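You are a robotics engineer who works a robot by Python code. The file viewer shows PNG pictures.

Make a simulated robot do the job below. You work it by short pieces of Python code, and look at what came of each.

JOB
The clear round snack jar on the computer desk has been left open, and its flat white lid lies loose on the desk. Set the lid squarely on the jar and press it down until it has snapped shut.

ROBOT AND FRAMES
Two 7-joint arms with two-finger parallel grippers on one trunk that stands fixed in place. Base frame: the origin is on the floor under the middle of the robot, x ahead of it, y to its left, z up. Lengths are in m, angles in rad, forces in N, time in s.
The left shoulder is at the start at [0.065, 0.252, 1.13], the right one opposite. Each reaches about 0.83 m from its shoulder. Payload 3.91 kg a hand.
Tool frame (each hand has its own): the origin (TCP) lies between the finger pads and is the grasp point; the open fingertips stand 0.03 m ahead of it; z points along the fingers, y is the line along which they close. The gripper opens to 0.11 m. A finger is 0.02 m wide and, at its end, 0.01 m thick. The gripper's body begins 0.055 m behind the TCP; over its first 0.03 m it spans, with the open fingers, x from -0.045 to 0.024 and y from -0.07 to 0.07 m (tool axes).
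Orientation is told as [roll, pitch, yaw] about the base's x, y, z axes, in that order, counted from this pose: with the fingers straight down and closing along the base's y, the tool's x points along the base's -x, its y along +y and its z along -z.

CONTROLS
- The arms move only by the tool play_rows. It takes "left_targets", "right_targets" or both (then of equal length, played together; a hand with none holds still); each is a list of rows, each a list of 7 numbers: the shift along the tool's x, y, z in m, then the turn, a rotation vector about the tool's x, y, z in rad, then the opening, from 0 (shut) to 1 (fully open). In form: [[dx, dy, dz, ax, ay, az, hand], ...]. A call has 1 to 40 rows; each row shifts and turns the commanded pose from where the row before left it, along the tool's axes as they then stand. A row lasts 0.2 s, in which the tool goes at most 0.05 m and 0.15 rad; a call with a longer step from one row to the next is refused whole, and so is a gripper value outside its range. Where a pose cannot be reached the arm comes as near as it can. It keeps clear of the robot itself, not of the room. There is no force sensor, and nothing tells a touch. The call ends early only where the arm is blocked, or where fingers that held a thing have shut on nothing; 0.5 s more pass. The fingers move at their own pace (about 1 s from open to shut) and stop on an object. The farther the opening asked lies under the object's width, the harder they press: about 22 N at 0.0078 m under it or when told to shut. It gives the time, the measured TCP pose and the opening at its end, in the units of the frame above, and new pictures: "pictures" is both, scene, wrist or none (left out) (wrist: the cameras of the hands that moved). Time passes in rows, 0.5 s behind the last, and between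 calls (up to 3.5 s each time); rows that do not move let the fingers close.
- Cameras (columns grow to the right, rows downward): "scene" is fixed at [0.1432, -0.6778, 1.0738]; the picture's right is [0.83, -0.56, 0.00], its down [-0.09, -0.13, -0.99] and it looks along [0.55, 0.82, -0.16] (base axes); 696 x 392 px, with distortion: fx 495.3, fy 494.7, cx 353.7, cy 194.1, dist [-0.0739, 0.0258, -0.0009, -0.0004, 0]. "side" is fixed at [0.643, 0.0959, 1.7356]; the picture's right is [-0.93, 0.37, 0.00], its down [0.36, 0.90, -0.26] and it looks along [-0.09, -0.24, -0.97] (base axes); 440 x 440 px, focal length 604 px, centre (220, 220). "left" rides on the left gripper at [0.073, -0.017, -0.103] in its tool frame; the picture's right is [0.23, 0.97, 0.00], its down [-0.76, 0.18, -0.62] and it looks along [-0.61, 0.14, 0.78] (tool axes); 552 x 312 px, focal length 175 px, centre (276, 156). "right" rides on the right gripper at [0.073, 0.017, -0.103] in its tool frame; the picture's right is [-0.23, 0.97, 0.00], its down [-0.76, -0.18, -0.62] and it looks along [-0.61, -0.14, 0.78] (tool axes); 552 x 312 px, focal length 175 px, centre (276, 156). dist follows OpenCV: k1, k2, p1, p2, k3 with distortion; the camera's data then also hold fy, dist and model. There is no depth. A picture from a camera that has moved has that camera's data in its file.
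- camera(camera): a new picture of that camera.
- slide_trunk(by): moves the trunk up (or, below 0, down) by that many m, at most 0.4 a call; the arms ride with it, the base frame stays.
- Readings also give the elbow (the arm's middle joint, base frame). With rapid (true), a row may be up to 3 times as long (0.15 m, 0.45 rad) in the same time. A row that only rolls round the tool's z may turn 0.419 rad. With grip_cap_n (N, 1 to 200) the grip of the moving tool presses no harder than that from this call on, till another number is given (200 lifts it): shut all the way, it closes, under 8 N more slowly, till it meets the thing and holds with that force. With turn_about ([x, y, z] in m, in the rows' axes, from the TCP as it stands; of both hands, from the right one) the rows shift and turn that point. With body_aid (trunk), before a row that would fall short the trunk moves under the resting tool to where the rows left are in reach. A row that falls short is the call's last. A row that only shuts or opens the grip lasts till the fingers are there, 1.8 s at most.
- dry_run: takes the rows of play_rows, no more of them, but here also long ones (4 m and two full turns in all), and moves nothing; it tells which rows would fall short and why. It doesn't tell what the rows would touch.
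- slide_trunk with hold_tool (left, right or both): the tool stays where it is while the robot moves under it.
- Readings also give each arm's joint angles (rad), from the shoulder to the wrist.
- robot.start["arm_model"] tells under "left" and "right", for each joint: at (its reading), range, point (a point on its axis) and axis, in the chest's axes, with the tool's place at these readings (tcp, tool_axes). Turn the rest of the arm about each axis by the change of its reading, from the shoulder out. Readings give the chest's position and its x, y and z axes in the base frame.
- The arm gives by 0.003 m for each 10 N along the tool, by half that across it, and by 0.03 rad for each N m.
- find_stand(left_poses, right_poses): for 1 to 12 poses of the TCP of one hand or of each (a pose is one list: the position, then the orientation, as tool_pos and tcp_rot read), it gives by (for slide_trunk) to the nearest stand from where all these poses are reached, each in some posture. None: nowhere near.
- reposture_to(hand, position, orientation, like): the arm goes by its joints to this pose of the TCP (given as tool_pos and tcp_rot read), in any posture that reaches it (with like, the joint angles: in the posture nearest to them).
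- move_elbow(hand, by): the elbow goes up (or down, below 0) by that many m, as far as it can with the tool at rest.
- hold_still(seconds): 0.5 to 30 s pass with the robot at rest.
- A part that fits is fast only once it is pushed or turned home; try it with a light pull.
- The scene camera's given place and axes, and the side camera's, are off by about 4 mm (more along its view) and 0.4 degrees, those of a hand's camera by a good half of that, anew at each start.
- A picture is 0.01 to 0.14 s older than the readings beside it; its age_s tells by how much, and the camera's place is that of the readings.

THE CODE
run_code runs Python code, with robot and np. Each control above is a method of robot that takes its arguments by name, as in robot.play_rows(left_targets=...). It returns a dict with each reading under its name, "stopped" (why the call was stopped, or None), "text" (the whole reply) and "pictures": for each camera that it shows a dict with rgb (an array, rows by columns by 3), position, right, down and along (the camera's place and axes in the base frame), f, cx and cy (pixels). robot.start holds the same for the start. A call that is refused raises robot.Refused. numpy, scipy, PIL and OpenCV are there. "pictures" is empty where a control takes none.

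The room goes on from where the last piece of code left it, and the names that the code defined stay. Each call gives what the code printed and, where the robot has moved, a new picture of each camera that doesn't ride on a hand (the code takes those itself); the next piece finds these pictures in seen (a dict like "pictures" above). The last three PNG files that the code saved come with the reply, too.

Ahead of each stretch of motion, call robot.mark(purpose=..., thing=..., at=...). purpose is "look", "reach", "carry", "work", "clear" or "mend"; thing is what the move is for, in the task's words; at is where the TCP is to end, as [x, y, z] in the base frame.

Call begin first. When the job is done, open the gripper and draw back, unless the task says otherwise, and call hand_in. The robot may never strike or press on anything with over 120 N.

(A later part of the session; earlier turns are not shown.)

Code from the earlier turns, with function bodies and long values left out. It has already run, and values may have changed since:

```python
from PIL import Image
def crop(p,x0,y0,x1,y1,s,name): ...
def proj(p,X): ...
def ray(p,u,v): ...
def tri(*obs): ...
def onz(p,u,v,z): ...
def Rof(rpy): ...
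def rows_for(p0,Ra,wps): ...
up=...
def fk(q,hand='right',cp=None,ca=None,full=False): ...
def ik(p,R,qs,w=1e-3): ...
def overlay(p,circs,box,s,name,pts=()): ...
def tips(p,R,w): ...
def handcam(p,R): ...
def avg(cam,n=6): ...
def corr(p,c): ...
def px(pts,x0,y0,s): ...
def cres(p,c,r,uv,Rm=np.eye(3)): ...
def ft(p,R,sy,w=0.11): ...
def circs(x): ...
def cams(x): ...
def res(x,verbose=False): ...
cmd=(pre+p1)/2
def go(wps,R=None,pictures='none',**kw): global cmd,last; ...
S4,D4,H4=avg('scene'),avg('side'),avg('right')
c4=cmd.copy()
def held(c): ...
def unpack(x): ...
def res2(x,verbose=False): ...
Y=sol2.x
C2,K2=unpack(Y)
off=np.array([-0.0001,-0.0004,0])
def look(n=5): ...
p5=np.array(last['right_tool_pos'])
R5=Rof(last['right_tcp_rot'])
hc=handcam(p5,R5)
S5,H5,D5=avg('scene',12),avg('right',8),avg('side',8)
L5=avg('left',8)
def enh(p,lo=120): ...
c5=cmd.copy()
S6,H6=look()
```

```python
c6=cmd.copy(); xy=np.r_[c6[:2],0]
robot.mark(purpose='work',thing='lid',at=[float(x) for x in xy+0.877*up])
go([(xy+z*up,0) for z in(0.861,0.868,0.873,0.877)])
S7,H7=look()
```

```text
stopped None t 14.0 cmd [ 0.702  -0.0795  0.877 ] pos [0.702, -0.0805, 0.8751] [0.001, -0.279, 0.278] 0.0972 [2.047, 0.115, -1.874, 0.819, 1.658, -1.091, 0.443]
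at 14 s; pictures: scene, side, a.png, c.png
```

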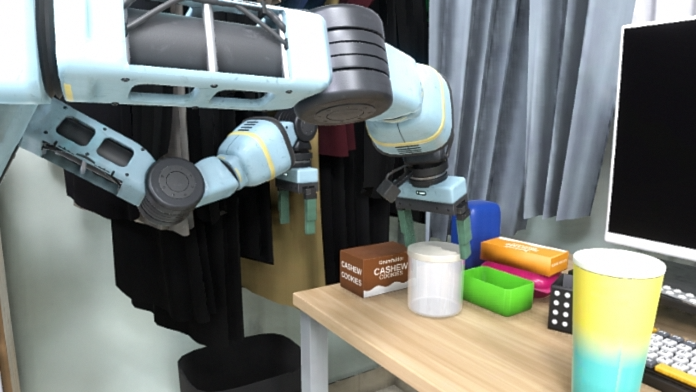

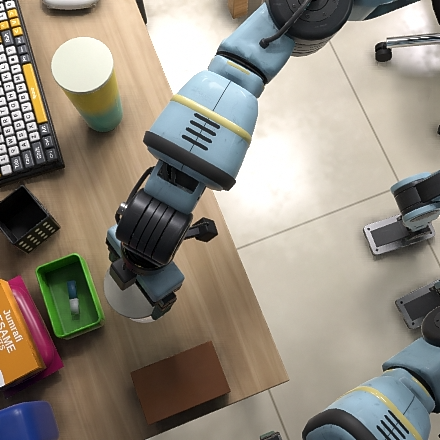

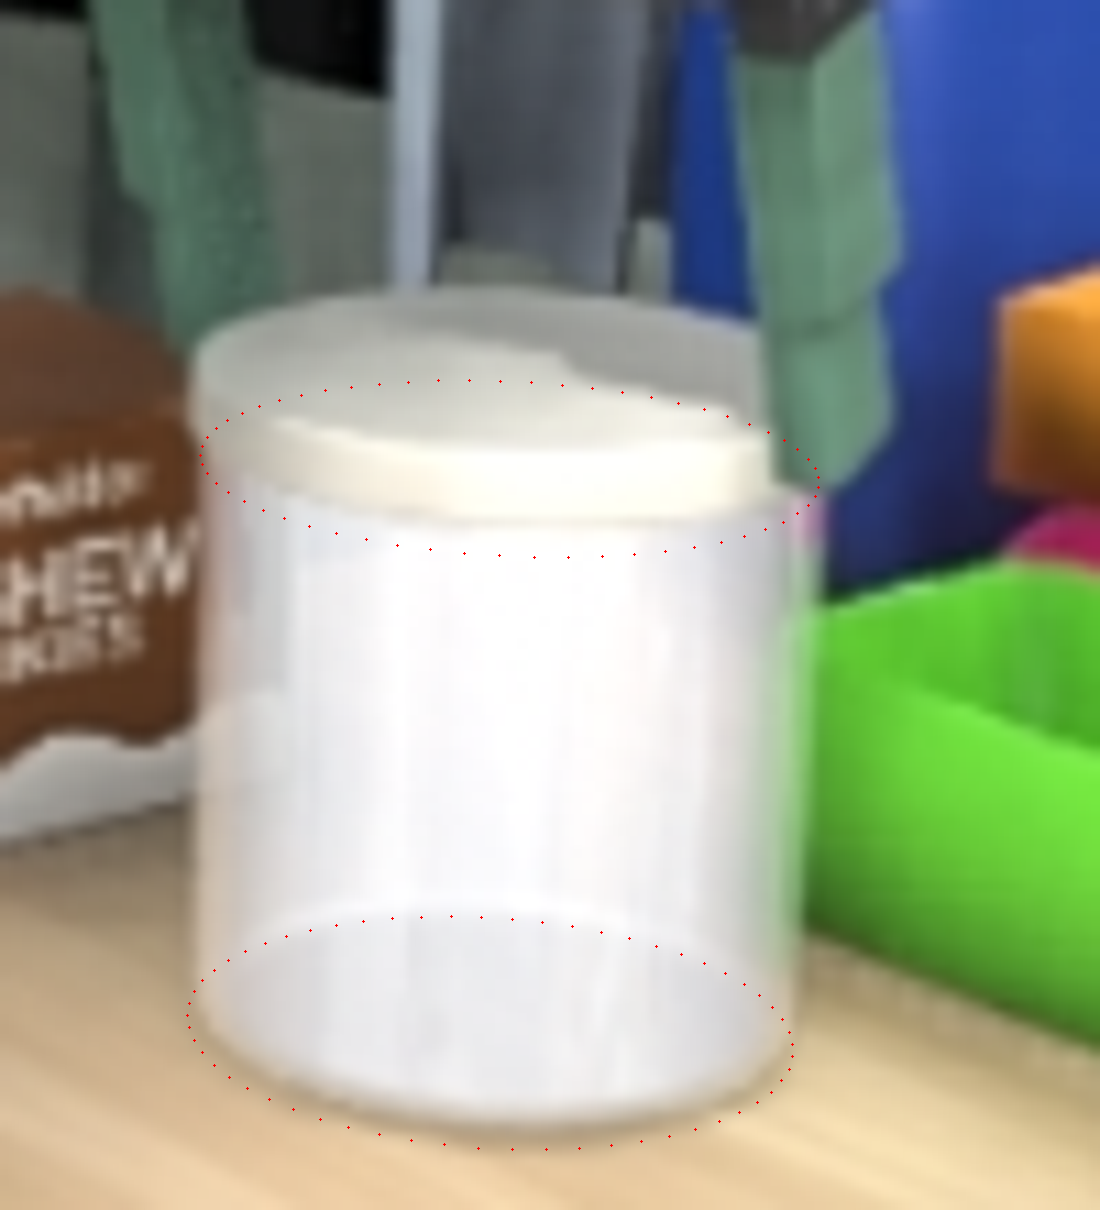

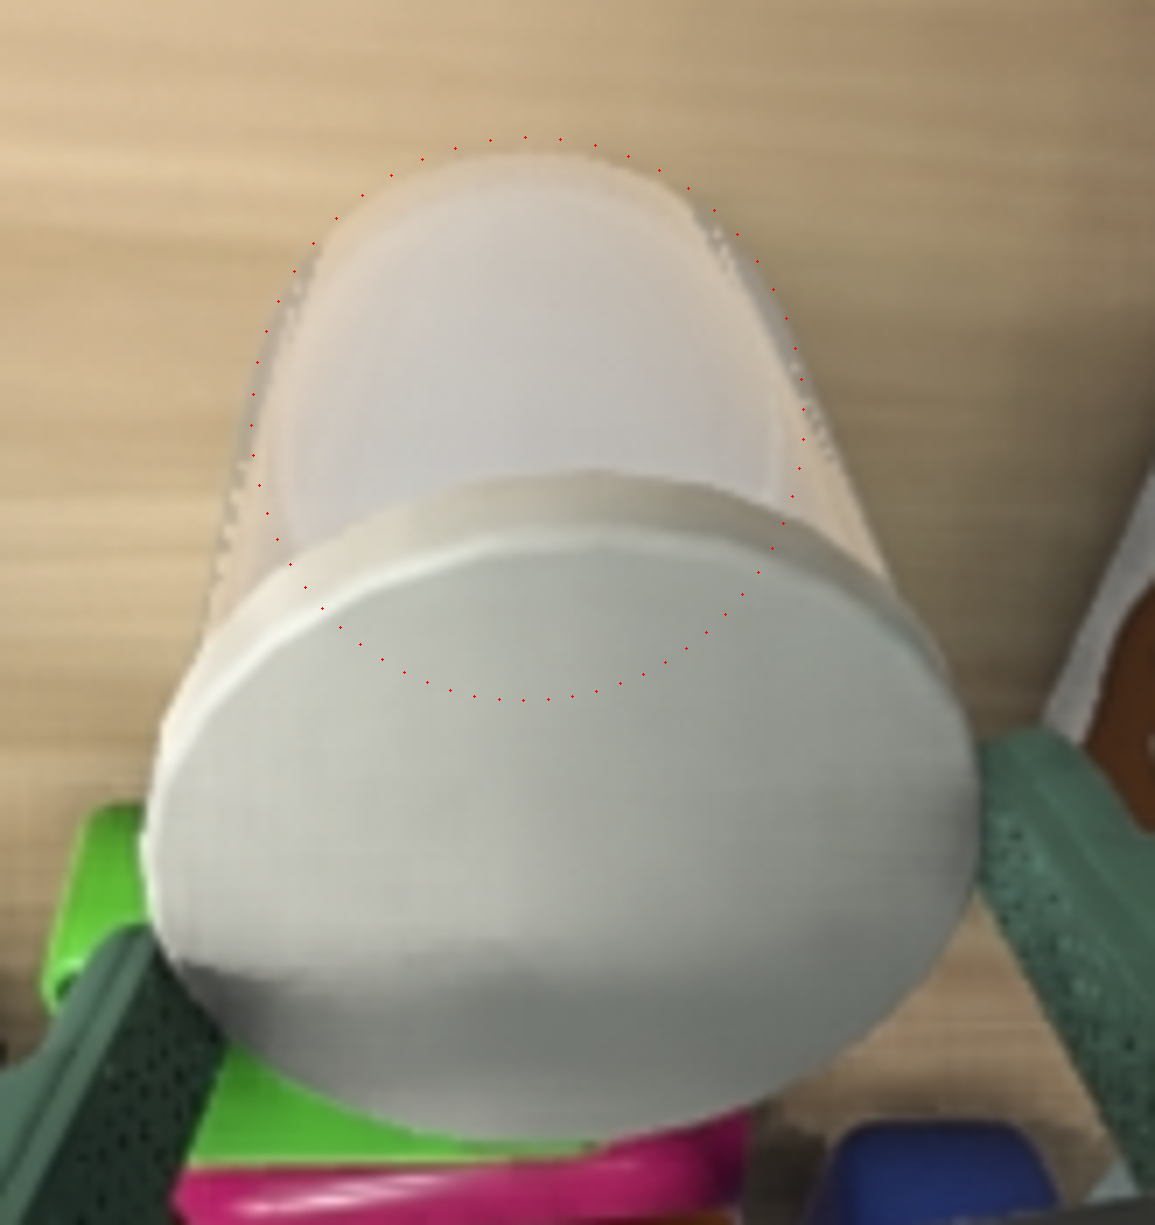

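```python
S7=avg('scene',12)
ims=[]
for s in (S4,S5,S6,S7):
    ims.append(np.array(Image.fromarray(enh(s,60)['rgb']).crop((402,232,470,324)).resize((68*6,92*6),Image.BICUBIC)))
Image.fromarray(np.hstack(ims)).save('a.png')
np.set_printoptions(precision=0,suppress=True,linewidth=220)
for cols in ((436,444),(414,418),(455,458)):
    print(cols,np.arange(232,272)%100)
    for s in (S4,S5,S6,S7): print(s['rgb'][232:272,cols[0]:cols[1],2].mean(1).astype(int))
print('bottom')
for s in (S4,S5,S6,S7): print(s['rgb'][311:324,434:442,2].mean(1).astype(int))
np.set_printoptions(precision=4,suppress=True,linewidth=150)
def enh2(p,lo,hi):
    return np.clip((p['rgb'].astype(float)-lo)*255/(hi-lo),0,255).astype(np.uint8)
Image.fromarray(np.vstack([np.array(Image.fromarray(enh2(h,140,240)).crop((215,50,345,105)).resize((130*7,55*7),Image.BICUBIC)) for h in (H4,H5,H7)])).save('b.png')
```

```text
(436, 444) [32 33 34 35 36 37 38 39 40 41 42 43 44 45 46 47 48 49 50 51 52 53 54 55 56 57 58 59 60 61 62 63 64 65 66 67 68 69 70 71]
[ 88  89  87 111 161 159 157 158 162 165 174 189 208 215 220 225 229 244 252 251 249 246 244 243 218 216 224 225 224 224 223 221 225 250 254 254 254 254 254 254]
[ 87  91  92  95  97  97  99  97  94  87  98 143 155 155 155 156 157 161 174 196 209 215 217 218 217 224 254 253 253 251 248 245 234 243 253 254 254 254 254 254]
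[ 88  91  93  95  97  97  99  97  93  86  83 106 142 149 150 149 151 153 156 168 189 209 216 216 218 220 238 252 251 248 245 243 241 225 250 253 254 254 255 254]
[ 87  91  93  95  96  97 101 101 100 126 156 153 150 150 158 176 184 197 208 214 218 222 224 231 252 253 252 250 247 245 234 247 253 254 254 254 254 254 254 254]
(414, 418) [32 33 34 35 36 37 38 39 40 41 42 43 44 45 46 47 48 49 50 51 52 53 54 55 56 57 58 59 60 61 62 63 64 65 66 67 68 69 70 71]
[ 92  90  88  88 102 141 152 155 160 165 173 179 183 184 193 209 201 196 195 193 189 172 171 174 176 177 176 178 183 201 216 219 218 218 218 219 219 218 218 218]
[ 91  92  93  92  92  91  91  91  90  89  87  92 124 150 156 158 162 171 177 182 184 184 191 198 193 188 187 186 185 194 212 218 219 219 219 219 219 219 219 219]
[ 91  91  91  91  91  91  92  91  89  88  86  84 102 137 150 153 156 163 169 174 176 177 179 190 193 189 187 186 186 186 199 215 218 218 219 220 219 218 218 218]
[ 93  93  92  91  92  92  92  92  91  90 103 143 154 155 158 165 170 174 178 179 183 200 194 190 190 189 189 193 209 214 215 216 216 215 216 216 216 216 216 216]
(455, 458) [32 33 34 35 36 37 38 39 40 41 42 43 44 45 46 47 48 49 50 51 52 53 54 55 56 57 58 59 60 61 62 63 64 65 66 67 68 69 70 71]
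[118 117 117 115 108 115 153 173 167 165 165 164 161 161 168 189 212 229 219 216 216 216 208 183 173 177 179 179 177 175 177 203 214 211 210 212 211 211 211 211]
[116 118 118 118 120 120 119 119 117 115 113 104  98 129 175 172 167 168 165 162 160 152 154 181 211 229 219 218 217 219 215 203 208 209 210 211 210 211 211 211]
[115 115 115 115 115 115 116 115 113 114 111 107  97 104 155 176 169 166 166 162 159 154 154 170 182 199 225 222 217 216 214 206 196 206 210 211 211 211 212 212]
[122 122 121 119 120 120 120 120 120 117 108 118 159 170 164 161 160 158 156 161 185 197 212 231 232 227 224 222 221 211 207 211 213 214 213 214 214 214 214 214]
bottom
[231 230 230 230 230 227 207 177 157 148 160 163 166]
[231 230 229 230 230 227 208 177 155 148 160 162 166]
[231 230 230 229 230 227 206 176 154 148 160 162 166]
[238 237 236 234 218 189 149 131 140 156 160 162 165]
at 14 s; pictures: a.png, b.png
```

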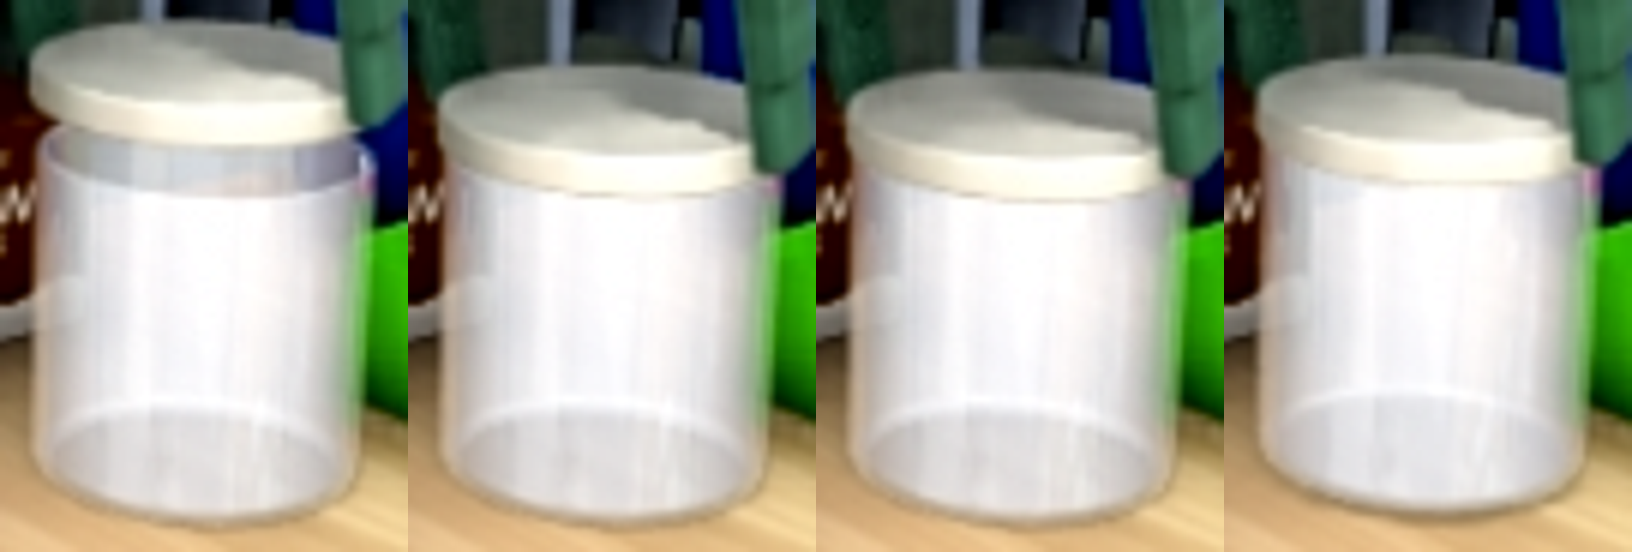

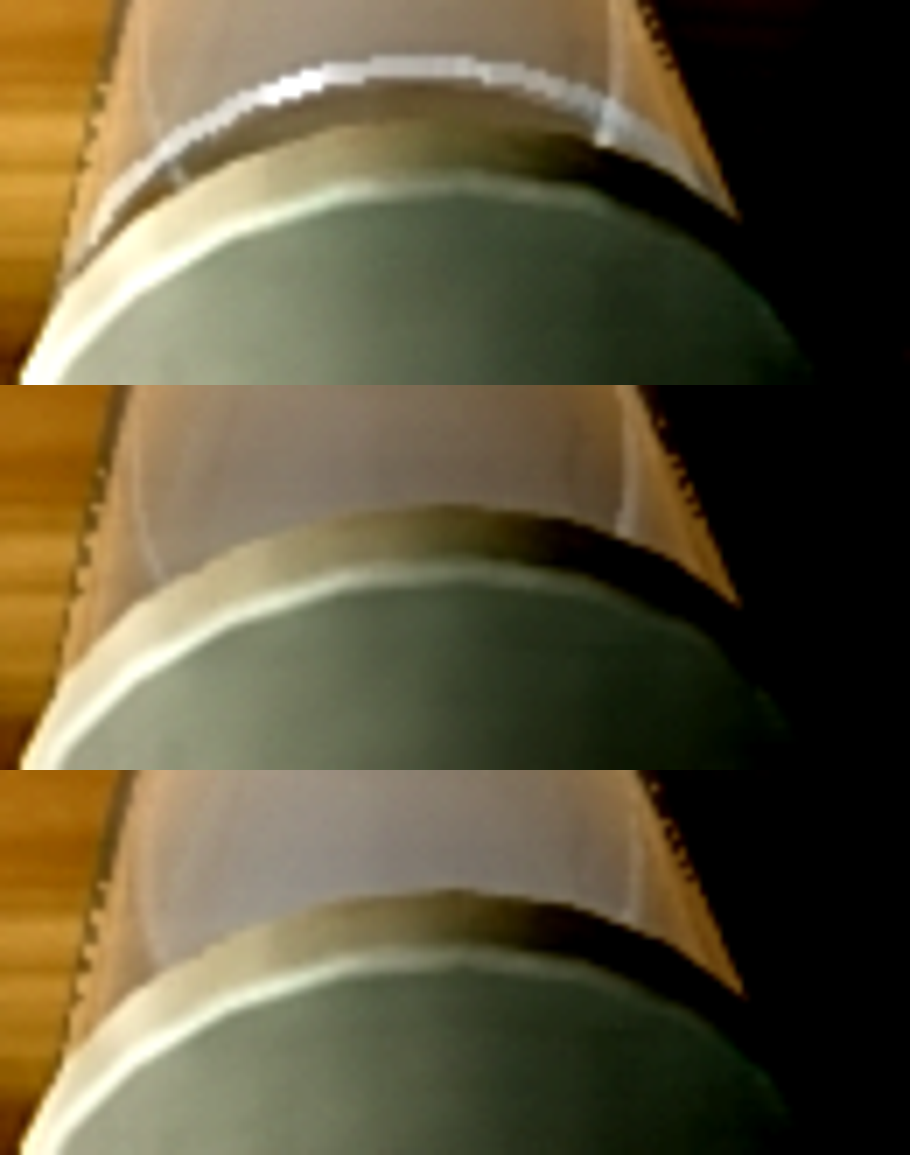

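```python
robot.mark(purpose='carry',thing='snack jar',at=[float(x) for x in xy+0.8715*up])
go([(xy+z*up,0) for z in(0.874,0.8715)])
b0=cmd.copy(); back=-np.r_[np.cos(0.28),np.sin(0.28),0]
end=b0+0.09*back+0.11*up
robot.mark(purpose='clear',thing='lid',at=[float(x) for x in end])
go([(b0,1)]+[(b0+s*back+h*up,1) for s,h in[(0.001,0.008),(0.006,0.028),(0.02,0.056),(0.045,0.083),(0.073,0.102),(0.09,0.11)]])
S8,D8,H8=avg('scene'),avg('side'),avg('right')
cc=[(np.array(C2['jt'][0])+[0,0,0.011],Y[3]),C2['jb'][:2]]
overlay(corr(S8,K2['S']),cc[1:],(390,215,490,325),9,'a.png')
overlay(corr(D8,K2['D']),cc,(85,230,195,340),8,'b.png')
overlay(H8,[],(0,0,552,312),2,'c.png')
```

```text
stopped None t 15.2 cmd [ 0.702  -0.0795  0.8715] pos [0.7025, -0.0805, 0.871] [0.002, -0.279, 0.278] 0.0972 [2.037, 0.112, -1.874, 0.81, 1.655, -1.086, 0.442]
stopped None t 17.4 cmd [ 0.6155 -0.1043  0.9815] pos [0.6118, -0.1059, 0.9821] [0.002, -0.281, 0.278] 0.11 [2.309, 0.419, -1.864, 1.471, 1.632, -1.206, 0.77]
at 17 s; pictures: scene, side, a.png, b.png, c.png
```

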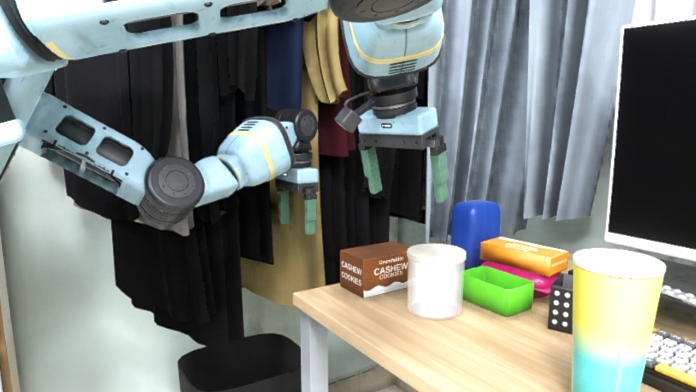

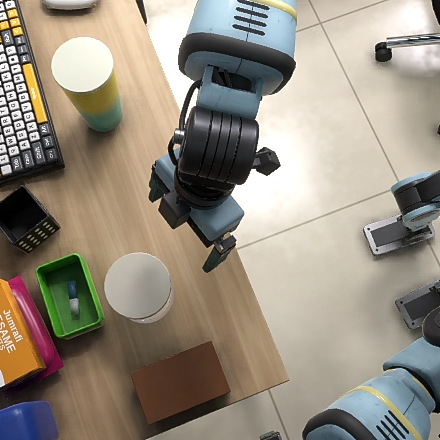

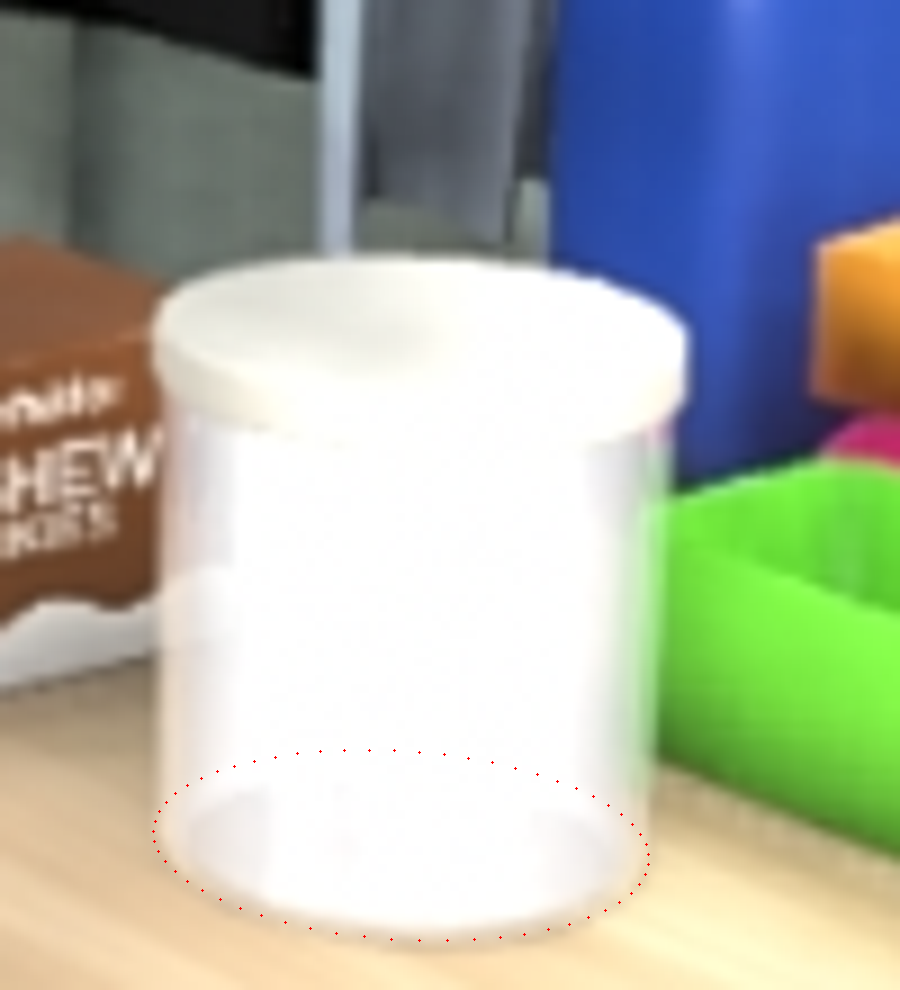

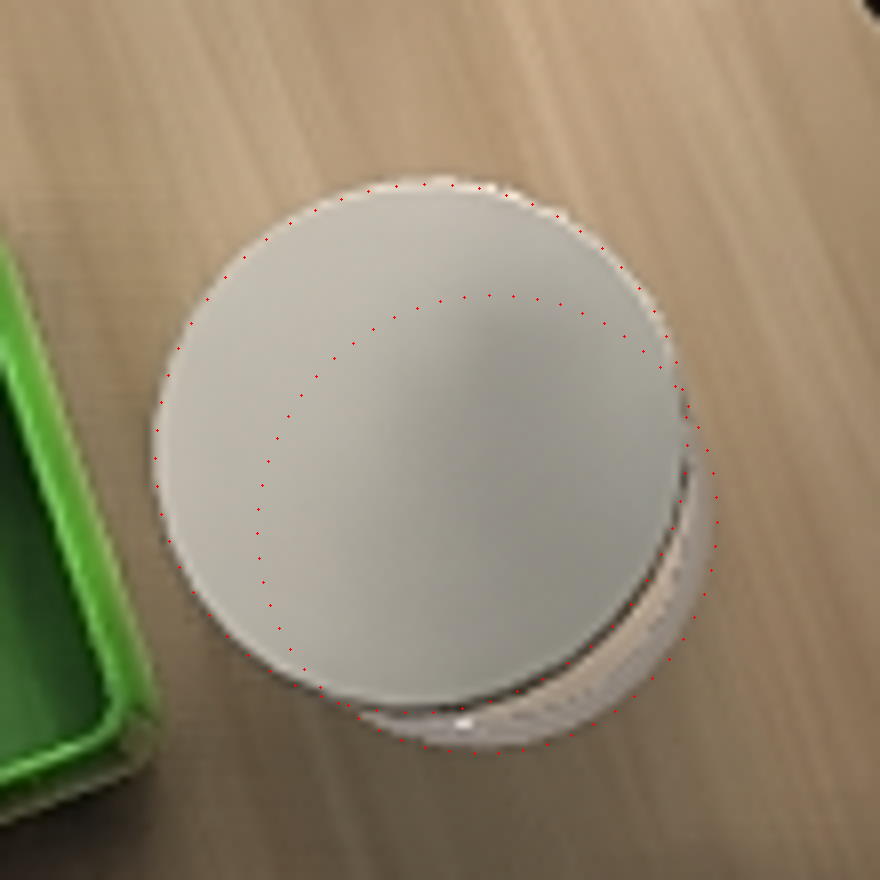

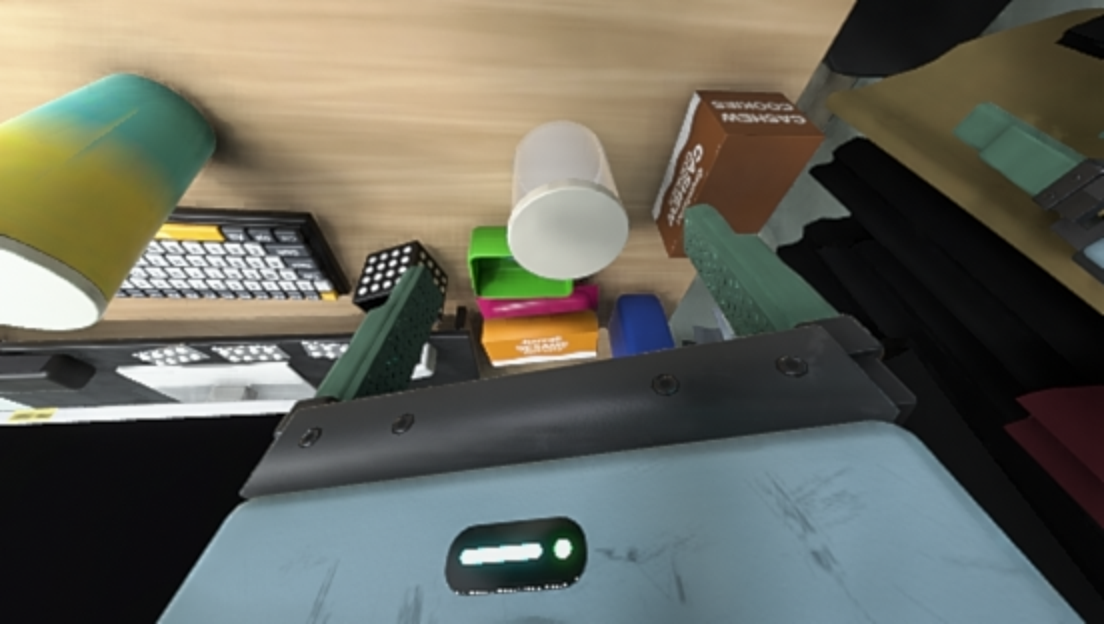

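Request:
hand_in()

```text
Handed in.
```

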